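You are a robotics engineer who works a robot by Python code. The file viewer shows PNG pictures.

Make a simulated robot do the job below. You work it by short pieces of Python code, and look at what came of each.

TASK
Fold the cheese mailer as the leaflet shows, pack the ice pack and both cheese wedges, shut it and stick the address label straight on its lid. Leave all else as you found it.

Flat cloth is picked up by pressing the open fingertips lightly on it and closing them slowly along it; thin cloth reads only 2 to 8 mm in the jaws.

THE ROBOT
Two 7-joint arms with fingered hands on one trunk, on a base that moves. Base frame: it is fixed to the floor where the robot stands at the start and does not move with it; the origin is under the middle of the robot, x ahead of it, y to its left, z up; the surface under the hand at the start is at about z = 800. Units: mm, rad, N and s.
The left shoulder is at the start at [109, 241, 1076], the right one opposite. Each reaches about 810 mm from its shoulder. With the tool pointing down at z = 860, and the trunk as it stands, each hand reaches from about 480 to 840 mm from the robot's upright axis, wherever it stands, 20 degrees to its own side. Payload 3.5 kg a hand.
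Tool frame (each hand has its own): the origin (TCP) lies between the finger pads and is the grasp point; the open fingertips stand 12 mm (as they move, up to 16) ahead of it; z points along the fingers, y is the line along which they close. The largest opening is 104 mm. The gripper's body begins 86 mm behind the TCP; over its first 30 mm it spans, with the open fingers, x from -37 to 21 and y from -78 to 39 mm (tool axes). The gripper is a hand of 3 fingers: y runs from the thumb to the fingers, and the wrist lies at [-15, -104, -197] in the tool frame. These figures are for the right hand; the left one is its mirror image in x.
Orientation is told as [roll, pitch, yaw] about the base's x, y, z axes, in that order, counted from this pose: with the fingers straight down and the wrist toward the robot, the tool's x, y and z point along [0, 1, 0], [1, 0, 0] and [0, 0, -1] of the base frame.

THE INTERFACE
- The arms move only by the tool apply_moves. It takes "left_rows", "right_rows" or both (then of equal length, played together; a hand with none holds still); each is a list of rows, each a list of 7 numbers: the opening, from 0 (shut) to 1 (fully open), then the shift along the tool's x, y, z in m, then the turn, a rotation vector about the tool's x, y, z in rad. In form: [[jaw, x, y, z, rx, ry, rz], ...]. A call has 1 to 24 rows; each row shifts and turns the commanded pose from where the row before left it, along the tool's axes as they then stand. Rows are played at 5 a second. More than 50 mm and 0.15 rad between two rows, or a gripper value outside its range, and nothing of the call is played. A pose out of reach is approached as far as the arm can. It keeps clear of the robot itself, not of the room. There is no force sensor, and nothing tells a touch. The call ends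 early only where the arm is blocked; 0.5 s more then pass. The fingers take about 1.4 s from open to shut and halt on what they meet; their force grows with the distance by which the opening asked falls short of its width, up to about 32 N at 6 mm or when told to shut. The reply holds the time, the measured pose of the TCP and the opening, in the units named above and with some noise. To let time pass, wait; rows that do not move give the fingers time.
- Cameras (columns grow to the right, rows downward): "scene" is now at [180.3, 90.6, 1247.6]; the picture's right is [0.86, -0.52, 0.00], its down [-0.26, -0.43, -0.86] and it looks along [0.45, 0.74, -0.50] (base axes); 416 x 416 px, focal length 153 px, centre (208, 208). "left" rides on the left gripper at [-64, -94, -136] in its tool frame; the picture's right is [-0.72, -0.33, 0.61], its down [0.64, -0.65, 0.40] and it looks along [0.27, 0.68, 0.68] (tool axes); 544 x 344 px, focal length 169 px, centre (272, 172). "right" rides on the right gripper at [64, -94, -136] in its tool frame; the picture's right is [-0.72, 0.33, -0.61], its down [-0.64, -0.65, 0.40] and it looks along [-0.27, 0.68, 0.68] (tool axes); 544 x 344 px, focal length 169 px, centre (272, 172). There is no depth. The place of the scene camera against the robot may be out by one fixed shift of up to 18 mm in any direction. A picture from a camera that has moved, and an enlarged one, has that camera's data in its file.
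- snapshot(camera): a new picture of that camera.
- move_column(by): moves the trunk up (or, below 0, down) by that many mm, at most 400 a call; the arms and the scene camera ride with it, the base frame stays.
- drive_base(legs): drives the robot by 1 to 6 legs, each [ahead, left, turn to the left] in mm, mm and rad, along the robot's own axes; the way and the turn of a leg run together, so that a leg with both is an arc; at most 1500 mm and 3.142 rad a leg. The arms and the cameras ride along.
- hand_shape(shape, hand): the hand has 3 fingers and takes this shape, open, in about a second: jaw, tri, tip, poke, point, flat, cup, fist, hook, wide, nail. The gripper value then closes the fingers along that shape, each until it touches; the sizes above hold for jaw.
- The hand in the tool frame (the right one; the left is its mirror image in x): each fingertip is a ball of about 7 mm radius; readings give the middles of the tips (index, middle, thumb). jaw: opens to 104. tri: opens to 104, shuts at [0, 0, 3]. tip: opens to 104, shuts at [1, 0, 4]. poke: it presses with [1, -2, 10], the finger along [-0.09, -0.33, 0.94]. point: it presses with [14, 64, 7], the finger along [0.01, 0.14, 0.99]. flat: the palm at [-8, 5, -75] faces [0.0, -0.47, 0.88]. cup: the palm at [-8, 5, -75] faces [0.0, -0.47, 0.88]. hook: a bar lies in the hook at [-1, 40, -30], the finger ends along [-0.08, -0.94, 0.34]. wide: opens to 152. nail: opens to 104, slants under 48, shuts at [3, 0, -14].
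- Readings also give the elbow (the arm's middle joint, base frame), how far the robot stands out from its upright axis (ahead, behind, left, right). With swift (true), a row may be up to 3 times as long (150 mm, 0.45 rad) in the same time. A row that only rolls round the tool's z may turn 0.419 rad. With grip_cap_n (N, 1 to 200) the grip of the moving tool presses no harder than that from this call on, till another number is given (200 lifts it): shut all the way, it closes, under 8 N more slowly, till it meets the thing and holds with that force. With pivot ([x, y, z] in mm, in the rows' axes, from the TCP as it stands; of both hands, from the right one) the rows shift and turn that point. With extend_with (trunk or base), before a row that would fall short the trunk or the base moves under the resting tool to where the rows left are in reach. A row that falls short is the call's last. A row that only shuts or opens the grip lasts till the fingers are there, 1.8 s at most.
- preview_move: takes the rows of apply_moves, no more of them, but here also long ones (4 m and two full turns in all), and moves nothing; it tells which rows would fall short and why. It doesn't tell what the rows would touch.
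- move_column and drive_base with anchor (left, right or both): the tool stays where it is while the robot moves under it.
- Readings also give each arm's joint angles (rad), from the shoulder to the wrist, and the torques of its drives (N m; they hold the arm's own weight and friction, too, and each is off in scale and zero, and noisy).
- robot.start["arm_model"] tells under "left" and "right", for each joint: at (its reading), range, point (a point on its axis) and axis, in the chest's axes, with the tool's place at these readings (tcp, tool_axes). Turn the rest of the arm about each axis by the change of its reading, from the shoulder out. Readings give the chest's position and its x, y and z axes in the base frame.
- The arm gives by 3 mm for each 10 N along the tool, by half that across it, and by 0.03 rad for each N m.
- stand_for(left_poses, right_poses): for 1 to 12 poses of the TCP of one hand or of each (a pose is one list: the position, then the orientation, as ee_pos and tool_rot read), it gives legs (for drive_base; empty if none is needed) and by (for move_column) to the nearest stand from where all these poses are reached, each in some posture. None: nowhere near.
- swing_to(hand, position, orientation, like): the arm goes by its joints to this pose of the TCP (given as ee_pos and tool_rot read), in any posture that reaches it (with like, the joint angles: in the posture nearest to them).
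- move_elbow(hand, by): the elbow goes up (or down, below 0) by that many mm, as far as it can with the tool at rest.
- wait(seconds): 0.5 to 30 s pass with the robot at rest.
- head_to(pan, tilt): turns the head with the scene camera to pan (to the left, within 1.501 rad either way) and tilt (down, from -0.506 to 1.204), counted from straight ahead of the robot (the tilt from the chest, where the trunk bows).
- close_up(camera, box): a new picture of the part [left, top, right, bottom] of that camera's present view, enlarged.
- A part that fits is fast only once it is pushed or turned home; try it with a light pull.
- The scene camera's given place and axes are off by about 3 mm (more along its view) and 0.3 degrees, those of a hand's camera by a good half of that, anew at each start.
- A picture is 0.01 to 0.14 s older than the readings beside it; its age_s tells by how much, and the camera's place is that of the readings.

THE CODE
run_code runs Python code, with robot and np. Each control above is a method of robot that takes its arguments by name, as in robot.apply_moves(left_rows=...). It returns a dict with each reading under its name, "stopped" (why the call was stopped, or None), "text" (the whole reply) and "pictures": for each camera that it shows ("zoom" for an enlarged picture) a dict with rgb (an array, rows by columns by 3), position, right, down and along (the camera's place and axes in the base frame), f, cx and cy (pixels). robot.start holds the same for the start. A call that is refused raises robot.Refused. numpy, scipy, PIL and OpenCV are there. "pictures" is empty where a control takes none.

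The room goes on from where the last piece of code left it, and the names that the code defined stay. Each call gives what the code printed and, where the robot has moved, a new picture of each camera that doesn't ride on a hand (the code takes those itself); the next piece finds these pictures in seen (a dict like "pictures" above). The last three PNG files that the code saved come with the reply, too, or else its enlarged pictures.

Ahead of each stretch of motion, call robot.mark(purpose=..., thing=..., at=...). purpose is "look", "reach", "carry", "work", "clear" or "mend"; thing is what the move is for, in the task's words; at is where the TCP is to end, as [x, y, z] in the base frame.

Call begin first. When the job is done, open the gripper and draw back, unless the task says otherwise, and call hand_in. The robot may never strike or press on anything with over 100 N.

Request:
begin()

```text
The code runs in /workdir/runs/start0.
time: 0.0
left_ee_pos: [191.0, 487.8, 967.5]
left_tool_rot: [0.0, 0.001, 0.0]
left_finger_gap: 103.5
left_shape: jaw
left_fingertips: [[-5.4, 57.8, 3.2], [11.5, 58.7, 3.8], [0.6, -59.4, 2.4]]
left_joint angles: [-0.787, 0.6, 1.936, 2.349, 1.852, -1.716, -0.154]
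left_joint torques: [-3.3, 6.75, 3.07, -0.42, 0.19, 0.38, 0.01]
left_elbow: [-98.6, 430.8, 965.8]
right_ee_pos: [472.5, 36.4, 1027.3]
right_tool_rot: [0.0, 0.001, 0.0]
right_finger_gap: 103.8
right_shape: jaw
right_fingertips: [[5.9, 58.0, 3.3], [-11.4, 58.9, 4.1], [0.0, -59.3, 1.6]]
right_joint angles: [1.995, 0.094, -1.227, 1.845, -1.976, 1.951, -1.553]
right_joint torques: [8.37, 0.83, 3.26, -0.37, -0.35, -0.15, 0.09]
right_elbow: [404.3, -243.7, 1137.8]
trunk travel left (down, up): [-175.0, 579.0]
robot x, y, heading: [-1.3, -0.0, -0.006]
stands out: [547.0, 240.0, 543.0, 307.0]
chest position: [89.4, -0.1, 1080.4]
chest axes: [[0.9685, 0.0, -0.2489], [0.0, 1.0, 0.0], [0.2489, 0.0, 0.9685]]
head pan, tilt: [1.026, 0.525]
at 0 s; pictures: scene
```

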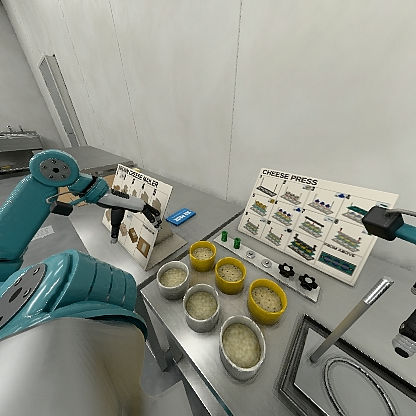

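```python
print(robot.start.keys())
print(robot.start['text'] if 'text' in robot.start else '')
import json
print(json.dumps(robot.start['arm_model'],default=str)[:3000])
from PIL import Image
def save(p,name):
    Image.fromarray(np.asarray(p['rgb']).astype(np.uint8)).save(name)
r=robot.close_up(camera='scene',box=[90,150,210,280]); save(r['pictures']['zoom'],'z1.png')
r=robot.snapshot(camera='left'); print(r['pictures'].keys()); save(r['pictures']['left'],'l.png')
r=robot.snapshot(camera='right'); save(r['pictures']['right'],'r.png')
```

```text
dict_keys(['stopped', 'text', 'time', 'left_ee_pos', 'left_tool_rot', 'left_finger_gap', 'left_shape', 'left_fingertips', 'left_joint angles', 'left_joint torques', 'left_elbow', 'right_ee_pos', 'right_tool_rot', 'right_finger_gap', 'right_shape', 'right_fingertips', 'right_joint angles', 'right_joint torques', 'right_elbow', 'trunk travel left (down, up)', 'robot x, y, heading', 'stands out', 'chest position', 'chest axes', 'head pan, tilt', 'pictures', 'arm_model'])
time: 0.0
left_ee_pos: [191.0, 487.8, 967.5]
left_tool_rot: [0.0, 0.001, 0.0]
left_finger_gap: 103.5
left_shape: jaw
left_fingertips: [[-5.4, 57.8, 3.2], [11.5, 58.7, 3.8], [0.6, -59.4, 2.4]]
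left_joint angles: [-0.787, 0.6, 1.936, 2.349, 1.852, -1.716, -0.154]
left_joint torques: [-3.3, 6.75, 3.07, -0.42, 0.19, 0.38, 0.01]
left_elbow: [-98.6, 430.8, 965.8]
right_ee_pos: [472.5, 36.4, 1027.3]
right_tool_rot: [0.0, 0.001, 0.0]
right_finger_gap: 103.8
right_shape: jaw
right_fingertips: [[5.9, 58.0, 3.3], [-11.4, 58.9, 4.1], [0.0, -59.3, 1.6]]
right_joint angles: [1.995, 0.094, -1.227, 1.845, -1.976, 1.951, -1.553]
right_joint torques: [8.37, 0.83, 3.26, -0.37, -0.35, -0.15, 0.09]
right_elbow: [404.3, -243.7, 1137.8]
trunk travel left (down, up): [-175.0, 579.0]
robot x, y, heading: [-1.3, -0.0, -0.006]
stands out: [547.0, 240.0, 543.0, 307.0]
chest position: [89.4, -0.1, 1080.4]
chest axes: [[0.9685, 0.0, -0.2489], [0.0, 1.0, 0.0], [0.2489, 0.0, 0.9685]]
head pan, tilt: [1.026, 0.525]
{"left": {"at": [-0.78679, 0.60022, 1.93627, 2.34956, 1.85092, -1.71583, -0.15411], "range": [[-1.15192, 2.96706], [-0.40143, 2.56563], [-2.56563, 2.56563], [0.03491, 2.51327], [-2.86234, 2.86234], [-2.00713, 2.00713], [-3.00197, 3.00197]], "point": [[20.0, 173.5, 0.0], [20.0, 240.5, 0.0], [-32.9, 291.6, -52.7], [-152.8, 433.0, -157.8], [-118.0, 473.6, -80.9], [-24.0, 502.4, 80.8], [19.0, 502.4, 46.5]], "axis": [[0.0, -1.0, 0.0], [0.7061, 0.0, -0.7081], [0.5844, -0.5648, 0.5827], [0.8024, 0.2949, -0.5189], [-0.4968, -0.1518, -0.8545], [0.096, -0.9882, 0.1198], [-0.7817, -0.0003, 0.6236]], "slides": [false, false, false, false, false, false, false], "tcp": [126.3, 487.3, -84.2], "tool_axes": [[-0.0003, 1.0, 0.0002], [0.9685, 0.0002, 0.249], [0.249, 0.0002, -0.9685]]}, "right": {"at": [1.99561, 0.0946, -1.22766, 1.84481, -1.97606, 1.95198, -1.55299], "range": [[-1.15192, 2.96706], [-0.40143, 2.56563], [-2.56563, 2.56563], [0.03491, 2.51327], [-2.86234, 2.86234], [-2.00713, 2.00713],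 [-3.00197, 3.00197]], "point": [[20.0, -173.5, 0.0], [20.0, -240.5, 0.0], [102.1, -249.1, 37.1], [291.9, -242.1, 133.6], [289.7, -154.7, 167.2], [232.8, 21.0, 208.7], [275.8, 21.0, 174.4]], "axis": [[0.0, -1.0, 0.0], [0.4122, 0.0, -0.9111], [0.907, -0.0944, 0.4103], [-0.4171, -0.3349, 0.8449], [-0.3009, 0.9281, 0.2194], [-0.6237, -0.0175, -0.7815], [0.7816, -0.0001, -0.6238]], "slides": [false, false, false, false, false, false, false], "tcp": [383.0, 36.1, 43.7], "tool_axes": [[0.0003, 1.0, 0.0002], [0.9685, -0.0003, 0.2488], [0.2488, 0.0002, -0.9685]]}}
dict_keys(['left'])
at 0 s; pictures: z1.png, l.png, r.png
```

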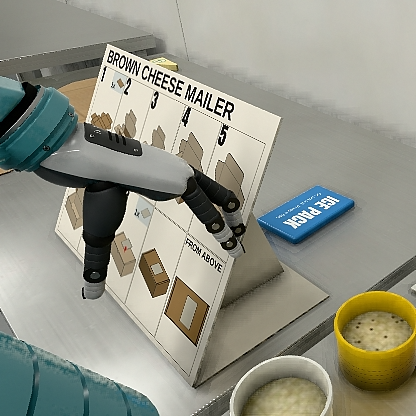

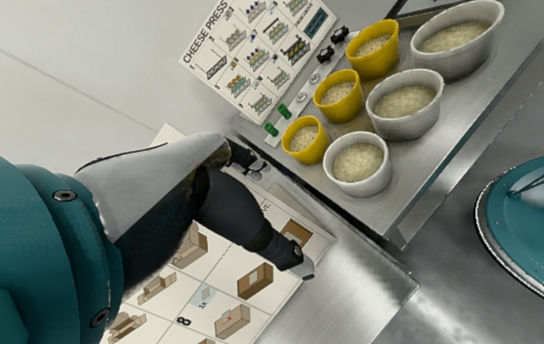

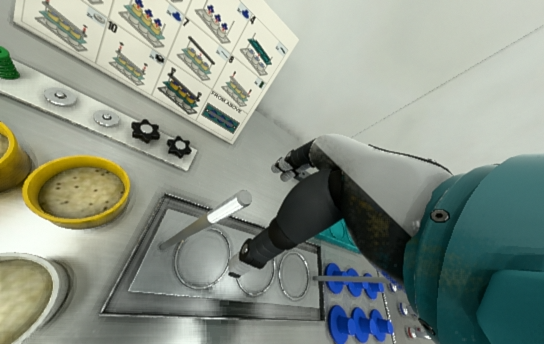

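```python
robot.mark(purpose="look", thing="mailer table", at=[191,488,967])
r=robot.head_to(pan=1.5,tilt=0.45)
print(r['text'])
r=robot.snapshot(camera='scene'); p=r['pictures']['scene']; print({k:v for k,v in p.items() if k!='rgb'})
Image.fromarray(p['rgb']).resize((1040,1040),Image.LANCZOS).save('s.png')
```

```text
time: 1.3
left_ee_pos: [191.0, 487.8, 967.5]
left_tool_rot: [0.0, 0.001, 0.0]
left_finger_gap: 103.5
left_shape: jaw
left_fingertips: [[-5.4, 57.8, 3.2], [11.5, 58.7, 3.8], [0.6, -59.4, 2.4]]
left_joint angles: [-0.787, 0.6, 1.936, 2.349, 1.852, -1.716, -0.154]
left_joint torques: [-3.29, 6.69, 3.04, -0.38, 0.19, 0.4, 0.02]
left_elbow: [-98.6, 430.8, 965.8]
right_ee_pos: [472.5, 36.4, 1027.3]
right_tool_rot: [0.0, 0.001, 0.0]
right_finger_gap: 103.8
right_shape: jaw
right_fingertips: [[5.9, 58.0, 3.3], [-11.4, 58.9, 4.1], [0.0, -59.3, 1.6]]
right_joint angles: [1.995, 0.094, -1.227, 1.845, -1.976, 1.951, -1.553]
right_joint torques: [8.39, 0.81, 3.27, -0.38, -0.35, -0.15, 0.08]
right_elbow: [404.3, -243.7, 1137.8]
trunk travel left (down, up): [-175.0, 579.0]
robot x, y, heading: [-1.3, -0.0, -0.006]
stands out: [547.0, 240.0, 543.0, 307.0]
chest position: [89.4, -0.1, 1080.4]
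chest axes: [[0.9685, 0.0, -0.2489], [0.0, 1.0, 0.0], [0.2489, 0.0, 0.9685]]
head pan, tilt: [1.497, 0.449]
{'position': array([ 133.3,  107.8, 1255.9]), 'right': array([ 0.9973, -0.0729,  0.    ]), 'down': array([-0.0317, -0.4329, -0.9009]), 'along': array([ 0.0657,  0.8985, -0.4341]), 'f': 153.2, 'cx': 208.0, 'cy': 208.0, 'age_s': 0.053}
at 1 s; pictures: scene, s.png
```

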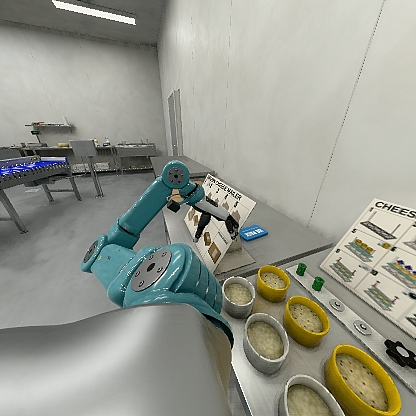

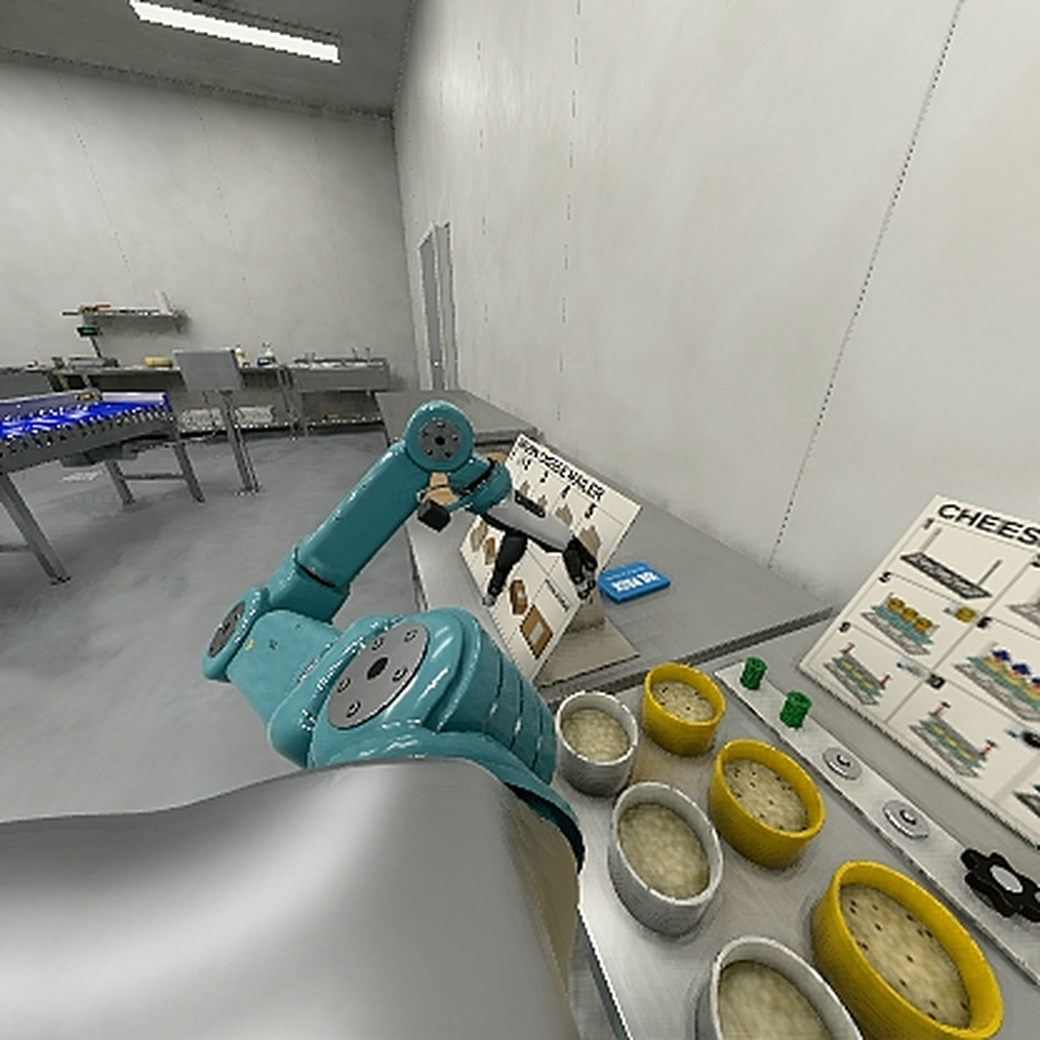

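```python
def ray(p,u,v):
    d=np.asarray(p['along'])+np.asarray(p['right'])*(u-p['cx'])/p['f']+np.asarray(p['down'])*(v-p['cy'])/p['f']
    return d/np.linalg.norm(d)
def hit(p,u,v,z):
    d=ray(p,u,v); o=np.asarray(p['position'])
    return o+d*(z-o[2])/d[2]
def proj(p,X):
    d=np.asarray(X,float)-np.asarray(p['position'])
    z=d@np.asarray(p['along'])
    return np.array([p['cx']+p['f']*(d@np.asarray(p['right']))/z, p['cy']+p['f']*(d@np.asarray(p['down']))/z])
np.set_printoptions(precision=3,suppress=True)
for n,(u,v) in dict(backcorner=(835,608),frontedge=(430,605),front2=(405,520),far=(377,395),leafletbase=(535,685),leaflet2=(637,655),ice=(635,585),leafl=(462,550),press_front=(625,1035),press_f2=(580,905),wall=(770,565),wall2=(530,428)).items():
    print(n,hit(p,u/2.5,v/2.5,800))
r=robot.close_up(camera='scene',box=[140,140,280,280]); save(r['pictures']['zoom'],'z1.png'); print({k:v for k,v in r['pictures']['zoom'].items() if k!='rgb'}, r['pictures']['zoom']['rgb'].shape)
r=robot.close_up(camera='scene',box=[0,130,200,330]); save(r['pictures']['zoom'],'z2.png')
```

```text
backcorner [758.132 633.378 800.   ]
frontedge [  6.973 697.095 800.   ]
front2 [-112.189 1074.41   800.   ]
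far [-831.126 3580.623  800.   ]
leafletbase [183.814 501.006 800.   ]
leaflet2 [351.157 546.712 800.   ]
ice [412.722 731.575 800.   ]
leafl [ 53.975 898.818 800.   ]
press_front [215.444 189.925 800.   ]
press_f2 [197.98  261.588 800.   ]
wall [735.274 783.314 800.   ]
wall2 [ 341.367 2203.227  800.   ]
{'position': array([ 133.3,  107.8, 1255.9]), 'right': array([ 0.997, -0.073,  0.   ]), 'down': array([-0.032, -0.433, -0.901]), 'along': array([ 0.066,  0.898, -0.434]), 'f': 455.2, 'cx': 202.1, 'cy': 202.1, 'age_s': 0.053} (416, 416, 3)
at 1 s; pictures: z1.png, z2.png
```

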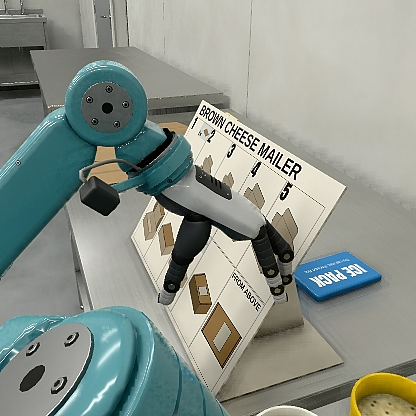

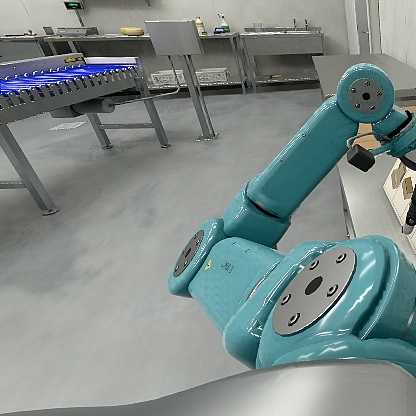

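```python
def tri(obs):
    A=np.zeros((3,3));b=np.zeros(3)
    for p,u,v in obs:
        d=ray(p,u,v);M=np.eye(3)-np.outer(d,d);A+=M;b+=M@np.asarray(p['position'])
    X=np.linalg.solve(A,b)
    return X,[float(np.linalg.norm(np.cross(X-np.asarray(p['position']),ray(p,u,v)))) for p,u,v in obs]
p0=robot.start['pictures']['scene']
pr=robot.snapshot(camera='right')['pictures']['right']
pl=robot.snapshot(camera='left')['pictures']['left']
print('post top',tri([(p0,388,281),(pr,245,197)]))
print('post base',tri([(p0,313,359),(pr,163,247)]))
print('leaflet corner',tri([(p0,146,270),(pl,335,239)]))
print('leaflet corner top',tri([(p0,173,186),(pl,166,122)]))
print('mailer',hit(p,435/2.5,490/2.5,800),hit(p,490/2.5,460/2.5,800))
print('conveyor leg',hit(p,58/2.5,580/2.5,0),hit(p,245/2.5,492/2.5,0))
print('2nd post',hit(pr,312,278,820))
```

```text
post top (array([ 433.243,   74.74 , 1074.859]), [2.2035859888704095, 2.203585988870502])
post base (array([428.472,  76.305, 815.949]), [2.032100072759398, 2.032100072759412])
leaflet corner (array([179.333, 494.12 , 804.971]), [1.0698108896229208, 1.0698108896229115])
leaflet corner top (array([ 319.159,  532.264, 1067.637]), [1.436058624895169, 1.4360586248955332])
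mailer [ -58.762 1297.405  800.   ] [ 121.704 1620.419  800.   ]
conveyor leg [-2360.617  2113.412     0.   ] [-2076.951  3458.653     0.   ]
2nd post [ 530.64  -267.766  820.   ]
at 1 s; pictures: none, as the robot has not moved
```

```python
robot.mark(purpose="look", thing="leaflet", at=[135,440,1027])
r=robot.drive_base(legs=[[-200,-58,0],[-60,345,0.286]])
print(r['stopped'],r['robot x, y, heading'],r['right_ee_pos'],r['left_ee_pos'])
r=robot.head_to(pan=0.7,tilt=0.5)
p=robot.snapshot(camera='scene')['pictures']['scene']; print({k:v for k,v in p.items() if k!='rgb'})
Image.fromarray(p['rgb']).resize((1040,1040),Image.LANCZOS).save('s.png')
```

```text
None [-308.0, 277.2, 0.286] [133.6, 442.4, 1027.8] [-264.7, 795.4, 967.5]
{'position': array([-129.5,  399. , 1250.5]), 'right': array([ 0.836, -0.548,  0.   ]), 'down': array([-0.262, -0.4  , -0.878]), 'along': array([ 0.482,  0.734, -0.478]), 'f': 153.2, 'cx': 208.0, 'cy': 208.0, 'age_s': 0.035}
at 7 s; pictures: scene, s.png
```

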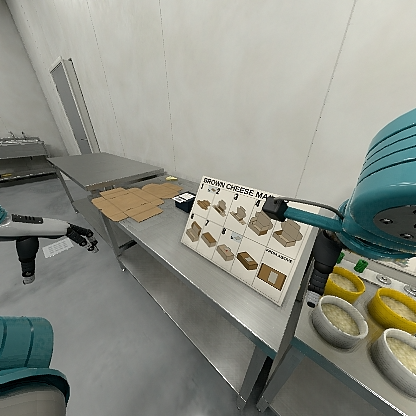

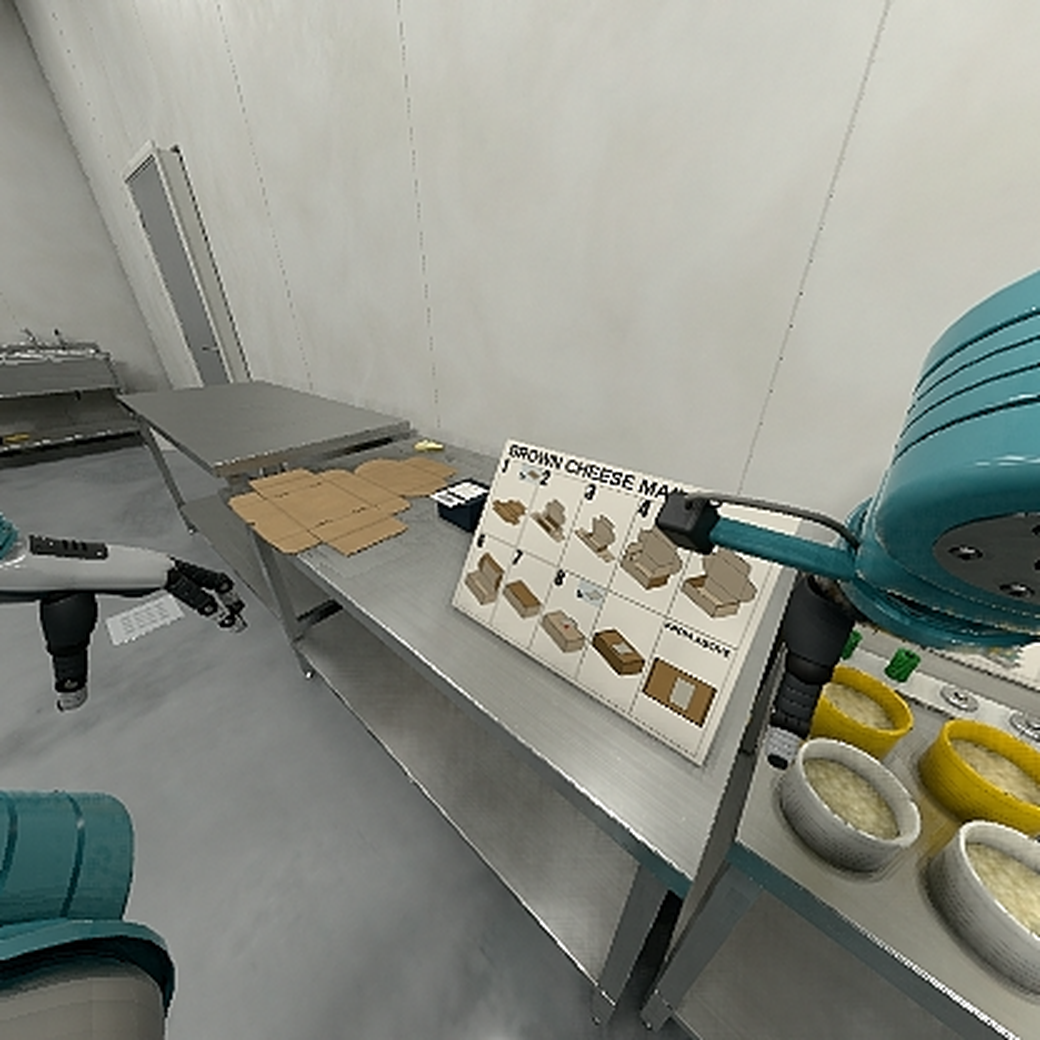

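```python
import cv2
def zoom(cam,box,name=None,size=None):
    z=robot.close_up(camera=cam,box=[int(b) for b in box])['pictures']['zoom']
    if name:
        im=Image.fromarray(z['rgb'])
        if size: im=im.resize((size,int(size*im.size[1]/im.size[0])),Image.LANCZOS)
        im.save(name)
    return z
z1=zoom('scene',[180,175,250,245],'z1.png',1040)
z2=zoom('scene',[235,190,305,260],'z2.png',1040)
z3=zoom('scene',[215,225,295,305],'z3.png',1040)
pr=robot.snapshot(camera='right')['pictures']['right']
```

```text
at 7 s; pictures: z1.png, z2.png, z3.png
```

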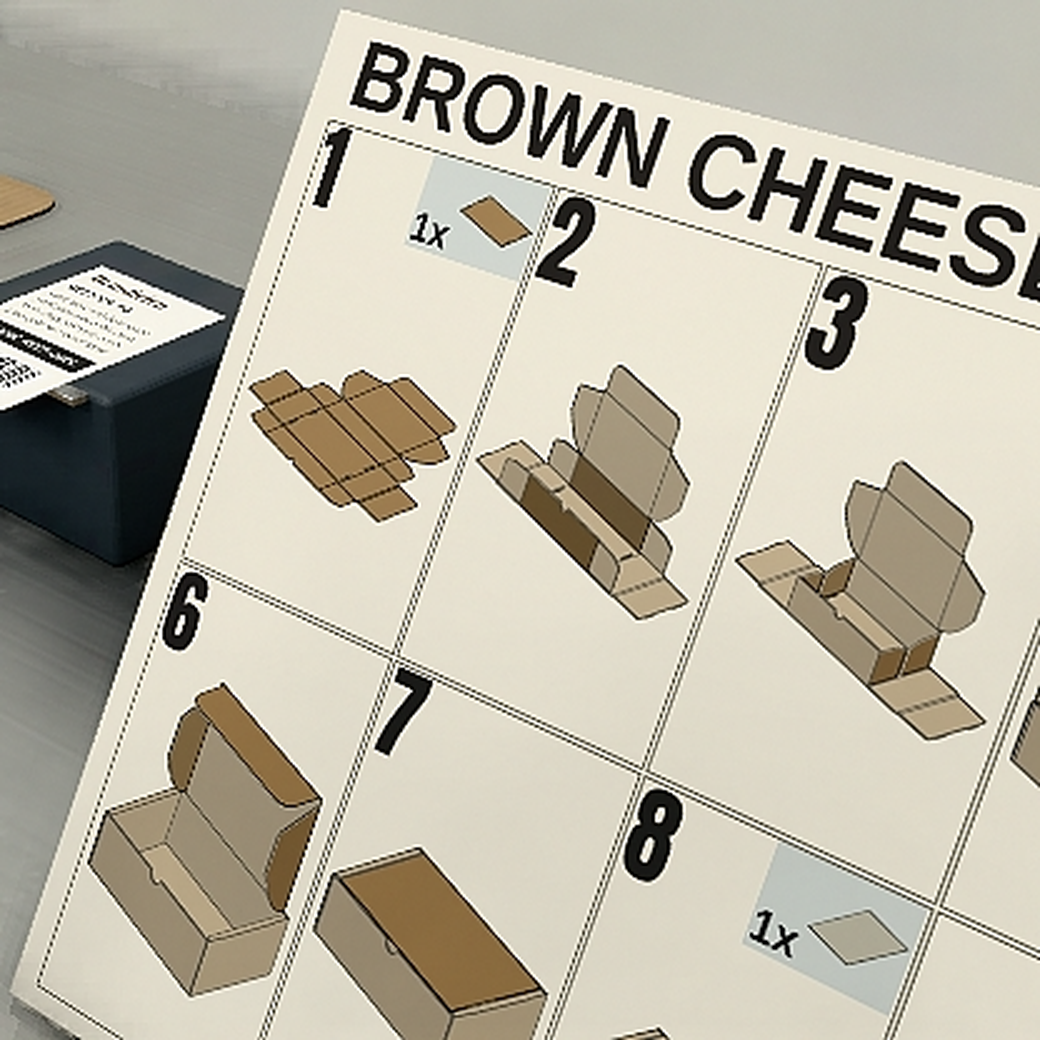

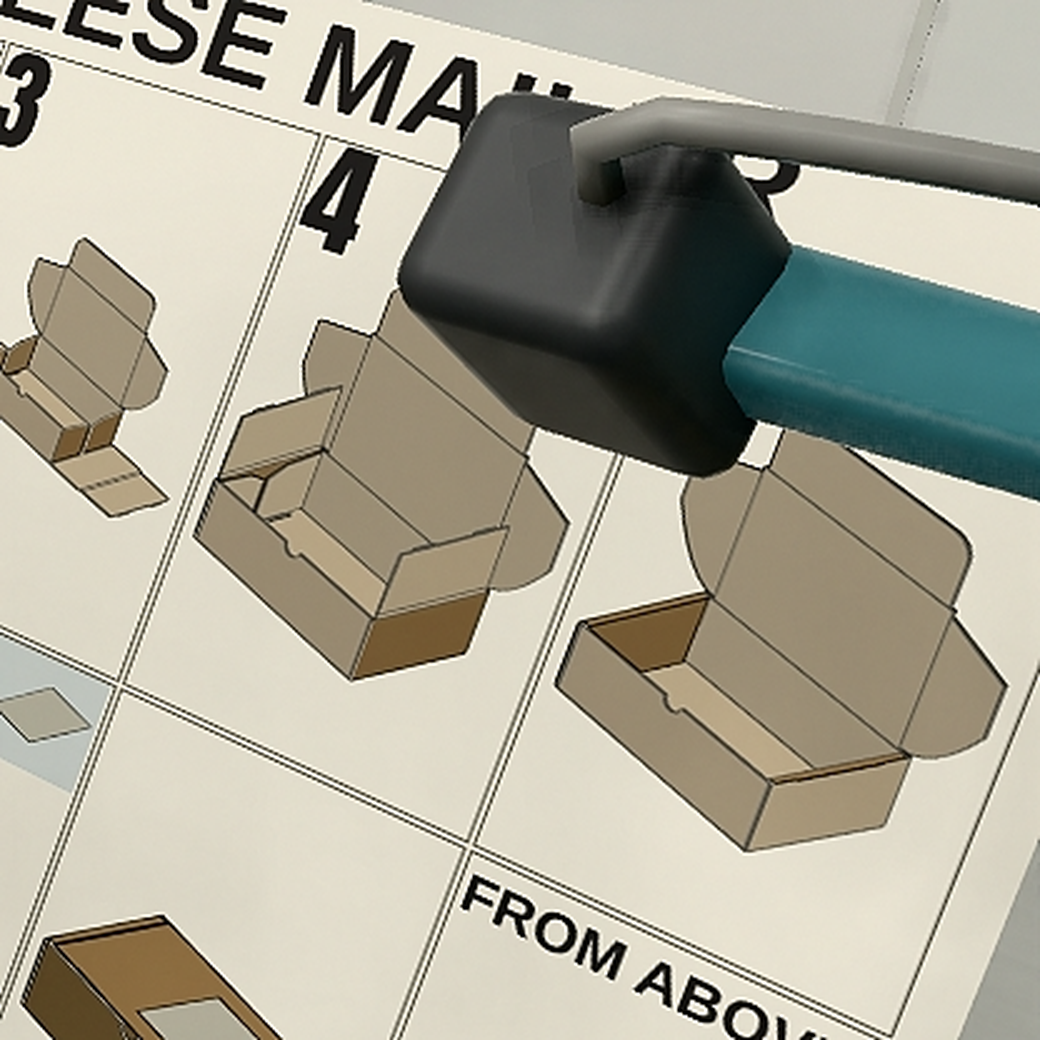

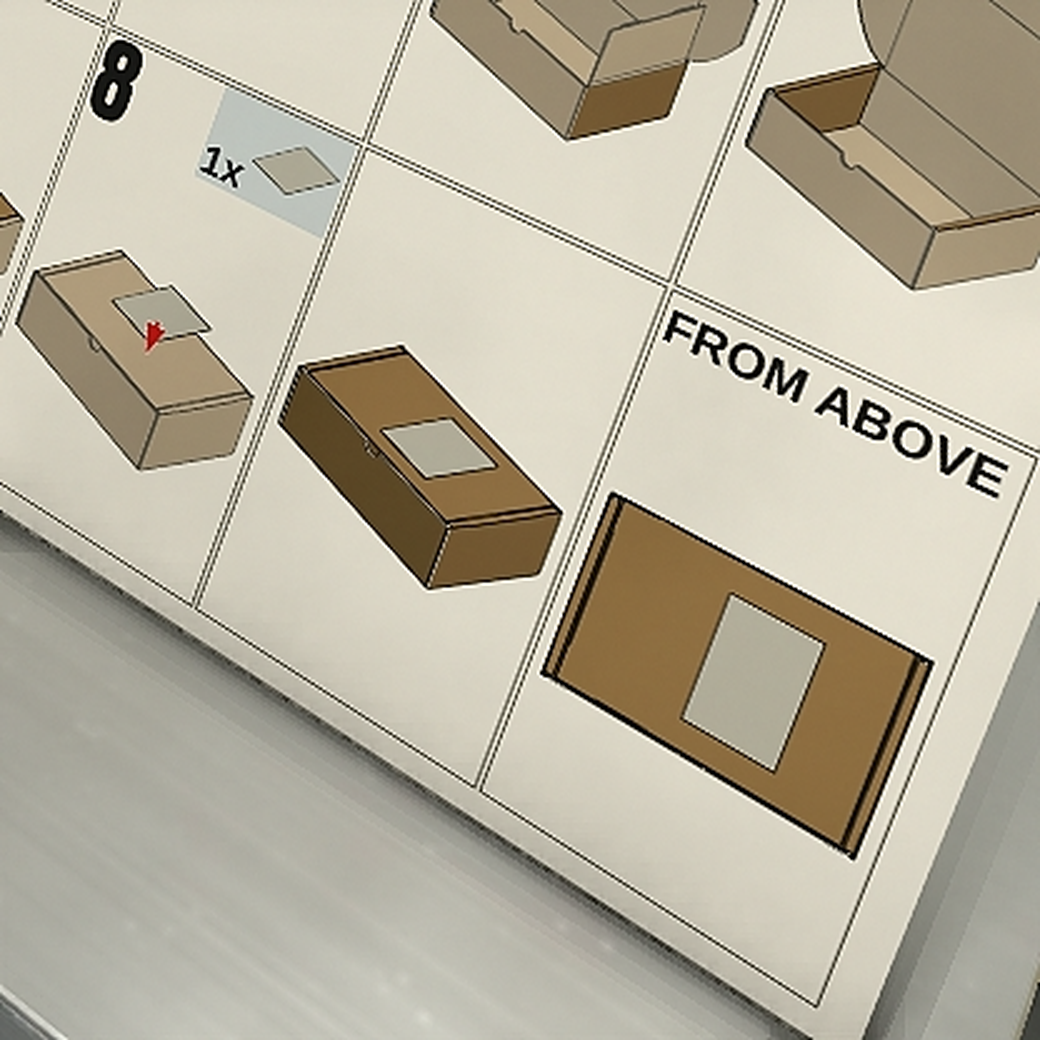

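```python
def mosaic(cam,box,tile=69):
    zs=[]
    x0,y0,x1,y1=box
    for x in range(x0,x1,tile-4):
        for y in range(y0,y1,tile-4):
            W,H=(416,416) if cam=='scene' else (544,344)
            tw=tile; th=tile
            xx=min(x,W-tw);yy=min(y,H-th)
            zs.append(zoom(cam,[xx,yy,xx+tw,yy+th]))
    return zs
def rectify(zs,O,ex,ey,w,h,res):
    # plane image: pixel (i,j)-> O+ex*i*res+ey*j*res
    ii,jj=np.meshgrid(np.arange(int(w/res)),np.arange(int(h/res)))
    X=np.asarray(O,float)+ii[...,None]*res*np.asarray(ex)+jj[...,None]*res*np.asarray(ey)
    out=np.zeros(ii.shape+(3,),np.uint8)
    for z in zs:
        d=X-z['position'];zz=d@z['along']
        u=z['cx']+z['f']*(d@z['right'])/zz; v=z['cy']+z['f']*(d@z['down'])/zz
        H,W=z['rgb'].shape[:2]
        m=(zz>0)&(u>=1)&(u<W-1)&(v>=1)&(v<H-1)
        im=cv2.remap(z['rgb'],(u-0.5).astype(np.float32),(v-0.5).astype(np.float32),cv2.INTER_CUBIC)
        out[m]=im[m]
    return out
A=hit(p,700/2.5,765/2.5,803);B=hit(p,453/2.5,605/2.5,803);print(A,B)
C=np.array([319.159,532.264,1067.637])
ex=(A-B)/np.linalg.norm(A-B); up=C-A; up-=ex*(up@ex); H=np.linalg.norm(up); up/=H
zs=mosaic('scene',[175,170,330,310])
im=rectify(zs,B+up*(H+10)-ex*10,ex,-up,np.linalg.norm(A-B)+20,H+20,0.28)
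Image.fromarray(im).save('leaf.png'); print(im.shape)
zoom('scene',[85,160,200,240],'z2.png',1040)
```

```text
[174.608 493.997 803.   ] [ 54.703 891.942 803.   ]
(1156, 1555, 3)
at 7 s; pictures: leaf.png, z2.png
```

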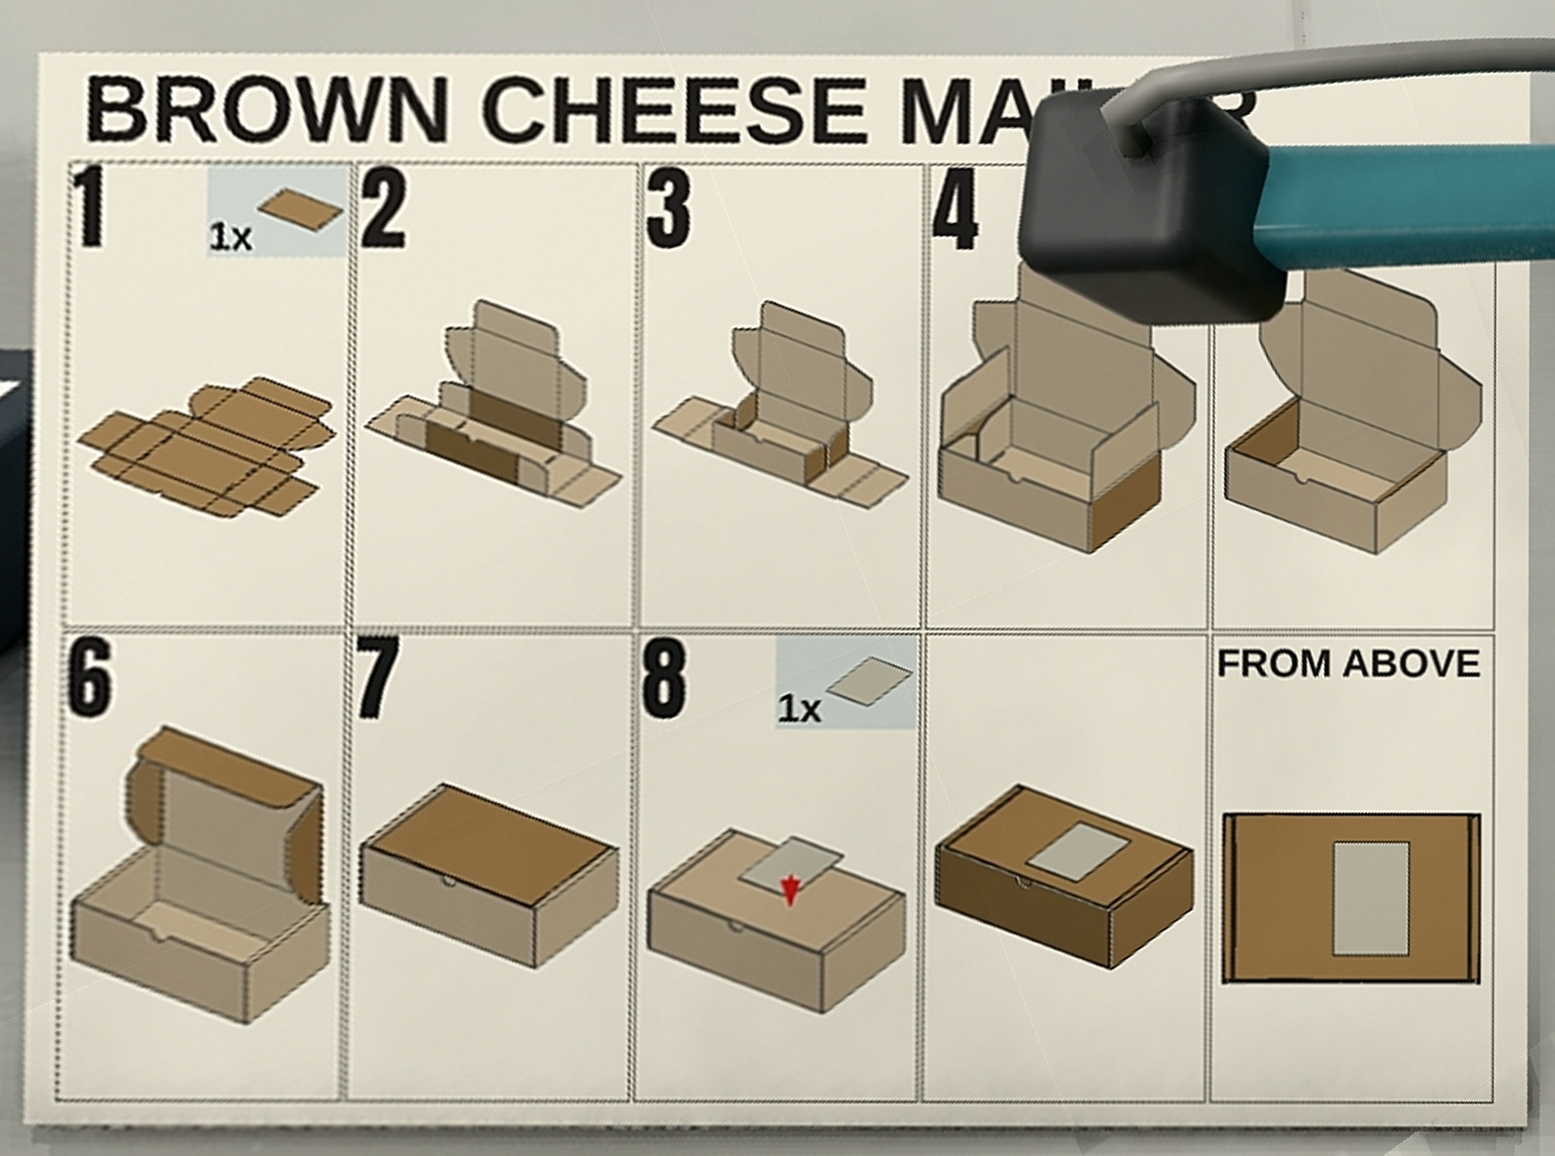

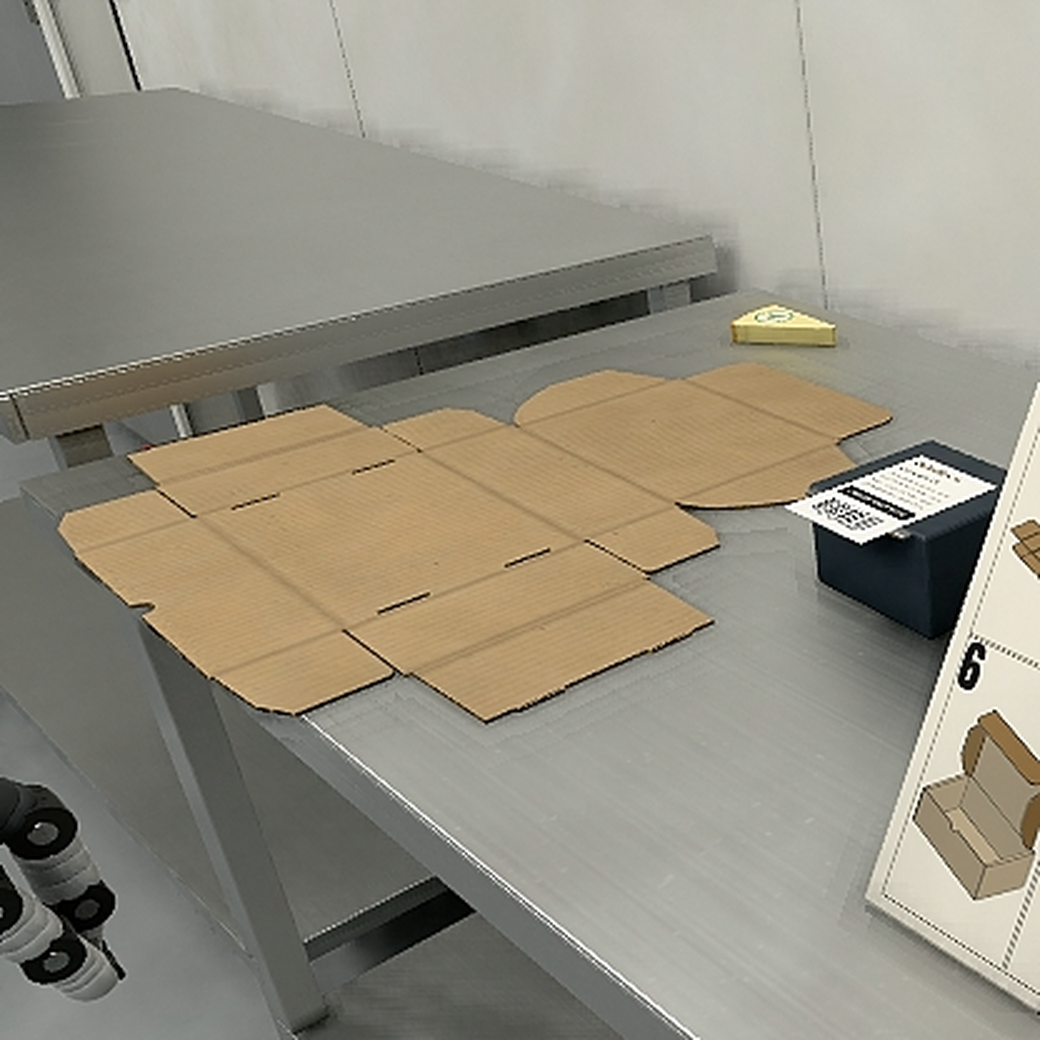

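```python
zsA=mosaic('scene',[80,160,300,330])
TH=0.29
def nt2b(n,t,z=0): 
    return np.array([n*np.cos(TH)-t*np.sin(TH), n*np.sin(TH)+t*np.cos(TH), z])
def b2nt(X):
    return np.array([X[0]*np.cos(TH)+X[1]*np.sin(TH), -X[0]*np.sin(TH)+X[1]*np.cos(TH), X[2]])
from PIL import ImageDraw
def topview(zs,n0,n1,t0,t1,z,res,name,grid=50):
    im=rectify(zs,nt2b(n1,t1,z),nt2b(0,-1),nt2b(-1,0),t1-t0,n1-n0,res)
    I=Image.fromarray(im);d=ImageDraw.Draw(I,'RGBA')
    if grid:
        for n in range(int(np.ceil(n0/grid))*grid,int(n1),grid):
            y=(n1-n)/res; d.line([(0,y),(I.size[0],y)],fill=(0,0,255,60)); d.text((2,y),str(n),fill=(255,0,0,255))
        for t in range(int(np.ceil(t0/grid))*grid,int(t1),grid):
            x=(t1-t)/res; d.line([(x,0),(x,I.size[1])],fill=(0,0,255,60)); d.text((x,2),str(t),fill=(255,0,0,255))
    I.save(name); return im
im=topview(zsA,100,1000,400,1800,803,1.0,'top.png')
```

```text
at 7 s; pictures: top.png
```

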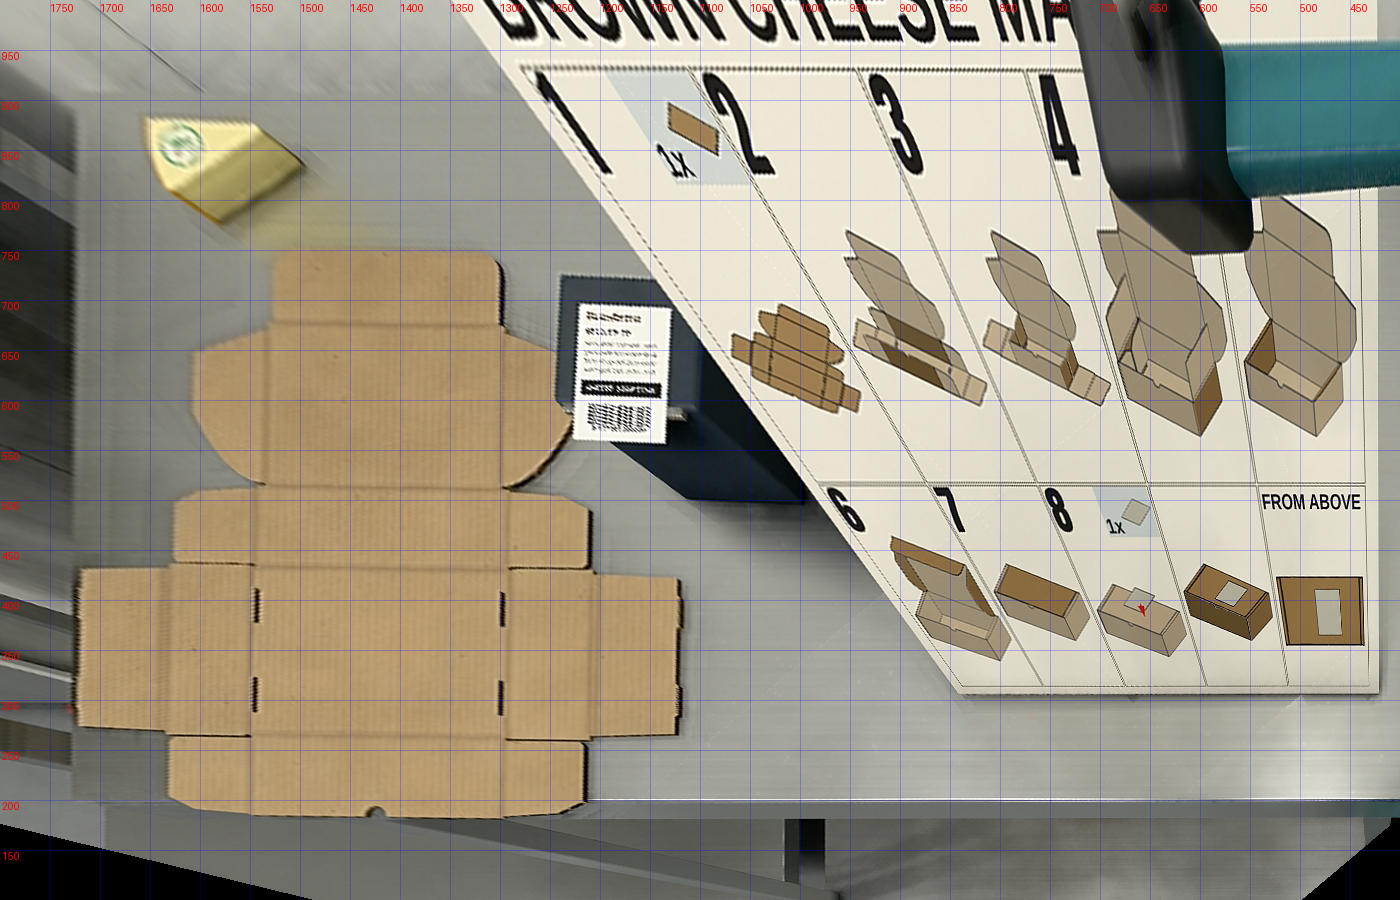

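```python
from scipy.spatial.transform import Rotation as Rot, Slerp
R0=np.array([[0,1,0],[1,0,0],[0,0,-1.]]).T
RT=Rot.from_euler('z',TH).as_matrix()   # table->base
def rpy2R(rpy): return Rot.from_euler('xyz',rpy).as_matrix()@R0
def R2rpy(R): return Rot.from_matrix(R@R0.T).as_euler('xyz')
def Rx(d): return Rot.from_euler('x',d,degrees=True).as_matrix()
def Ry(d): return Rot.from_euler('y',d,degrees=True).as_matrix()
def Rz(d): return Rot.from_euler('z',d,degrees=True).as_matrix()
def ori(roll=0,pitch=0,yaw=0): return Rz(yaw)@Ry(pitch)@Rx(roll)@R0   # table frame, degrees
S={}
def upd(r):
    for k,v in r.items():
        if k not in('pictures','text'): S[k]=v
    return r
def meas(h):
    return RT.T@np.array(S[h+'_ee_pos']), RT.T@rpy2R(S[h+'_tool_rot'])
def tips(h):
    P,R=meas(h); return np.array([P+R@np.array(t) for t in S[h+'_fingertips']])
def rob():
    x,y,a=S['robot x, y, heading']; q=RT.T@np.array([x,y,0]); return np.array([q[0],q[1],a-TH])
def drive_to(n,t,a=0,**kw):
    q=rob(); d=Rz(-np.degrees(q[2]))@np.array([n-q[0],t-q[1],0]); da=a-q[2]
    if abs(da)>1e-4:
        M=np.array([[np.sin(da),-(1-np.cos(da))],[1-np.cos(da),np.sin(da)]])/da; d[:2]=np.linalg.solve(M,d[:2])
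    r=upd(robot.drive_base(legs=[[float(d[0]),float(d[1]),float(da)]],**kw)); print('drive',r['stopped'],rob()); return r
def mark(purpose,thing,at):
    robot.mark(purpose=purpose,thing=thing,at=[float(x) for x in RT@np.array(at,float)])
AM=robot.start['arm_model']
def fk(h,q,all_=False):
    m=AM[h];R=np.eye(3);t=np.zeros(3);pts=[];axs=[]
    for i in range(7):
        a=np.array(m['axis'][i]);a=a/np.linalg.norm(a);c=np.array(m['point'][i])
        pts.append(R@c+t);axs.append(R@a)
        Ri=Rot.from_rotvec(a*(q[i]-m['at'][i])).as_matrix()
        t=R@(c-Ri@c)+t;R=R@Ri
    P=R@np.array(m['tcp'])+t;Rt=R@np.array(m['tool_axes']).T
    return (P,Rt,np.array(pts),np.array(axs)) if all_ else (P,Rt)
def chest():
    return RT.T@np.array(S['chest position']), RT.T@np.array(S['chest axes']).T
upd(r)
for h in('left','right'):
    c,Rc=chest();P,R=fk(h,S[h+'_joint angles']);print(c+Rc@P,meas(h)[0])
mark('look','cheese mailer',[242,1456,1027])
drive_to(-230,1420)
upd(robot.head_to(pan=0,tilt=0.8))
print(meas('left'),meas('right'))
```

```text
[-26.492 838.939 967.552] [-26.211 838.195 967.6  ]
[ 253.987  388.503 1027.545] [ 254.612  386.011 1027.7  ]
drive None [-236.339 1436.358   -0.002]
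(array([ -38.556, 1922.188,  968.7  ]), array([[-0.   ,  1.   ,  0.001],
       [ 1.   , -0.   ,  0.001],
       [ 0.001,  0.001, -1.   ]])) (array([ 239.27 , 1469.751, 1026.5  ]), array([[ 0.004,  1.   , -0.   ],
       [ 1.   , -0.004, -0.001],
       [-0.001,  0.   , -1.   ]]))
at 14 s; pictures: scene
```

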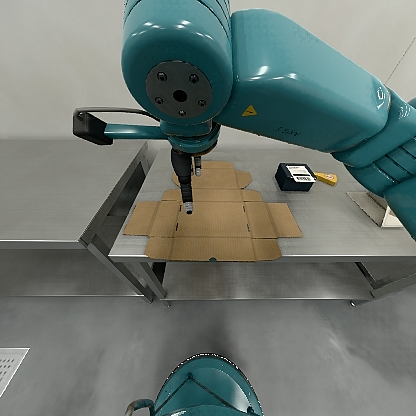

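```python
zsB=mosaic('scene',[105,140,400,275])
print(zsB[0]['position'],RT.T@zsB[0]['position'])
im=topview(zsB,150,900,900,1800,803,0.6,'top.png')
zoom('scene',[115,190,195,270],'z1.png',1040)
zoom('scene',[235,190,315,270],'z2.png',1040)
```

```text
[-422.5 1371.  1220.4] [ -12.818 1434.567 1220.4  ]
at 14 s; pictures: top.png, z1.png, z2.png
```

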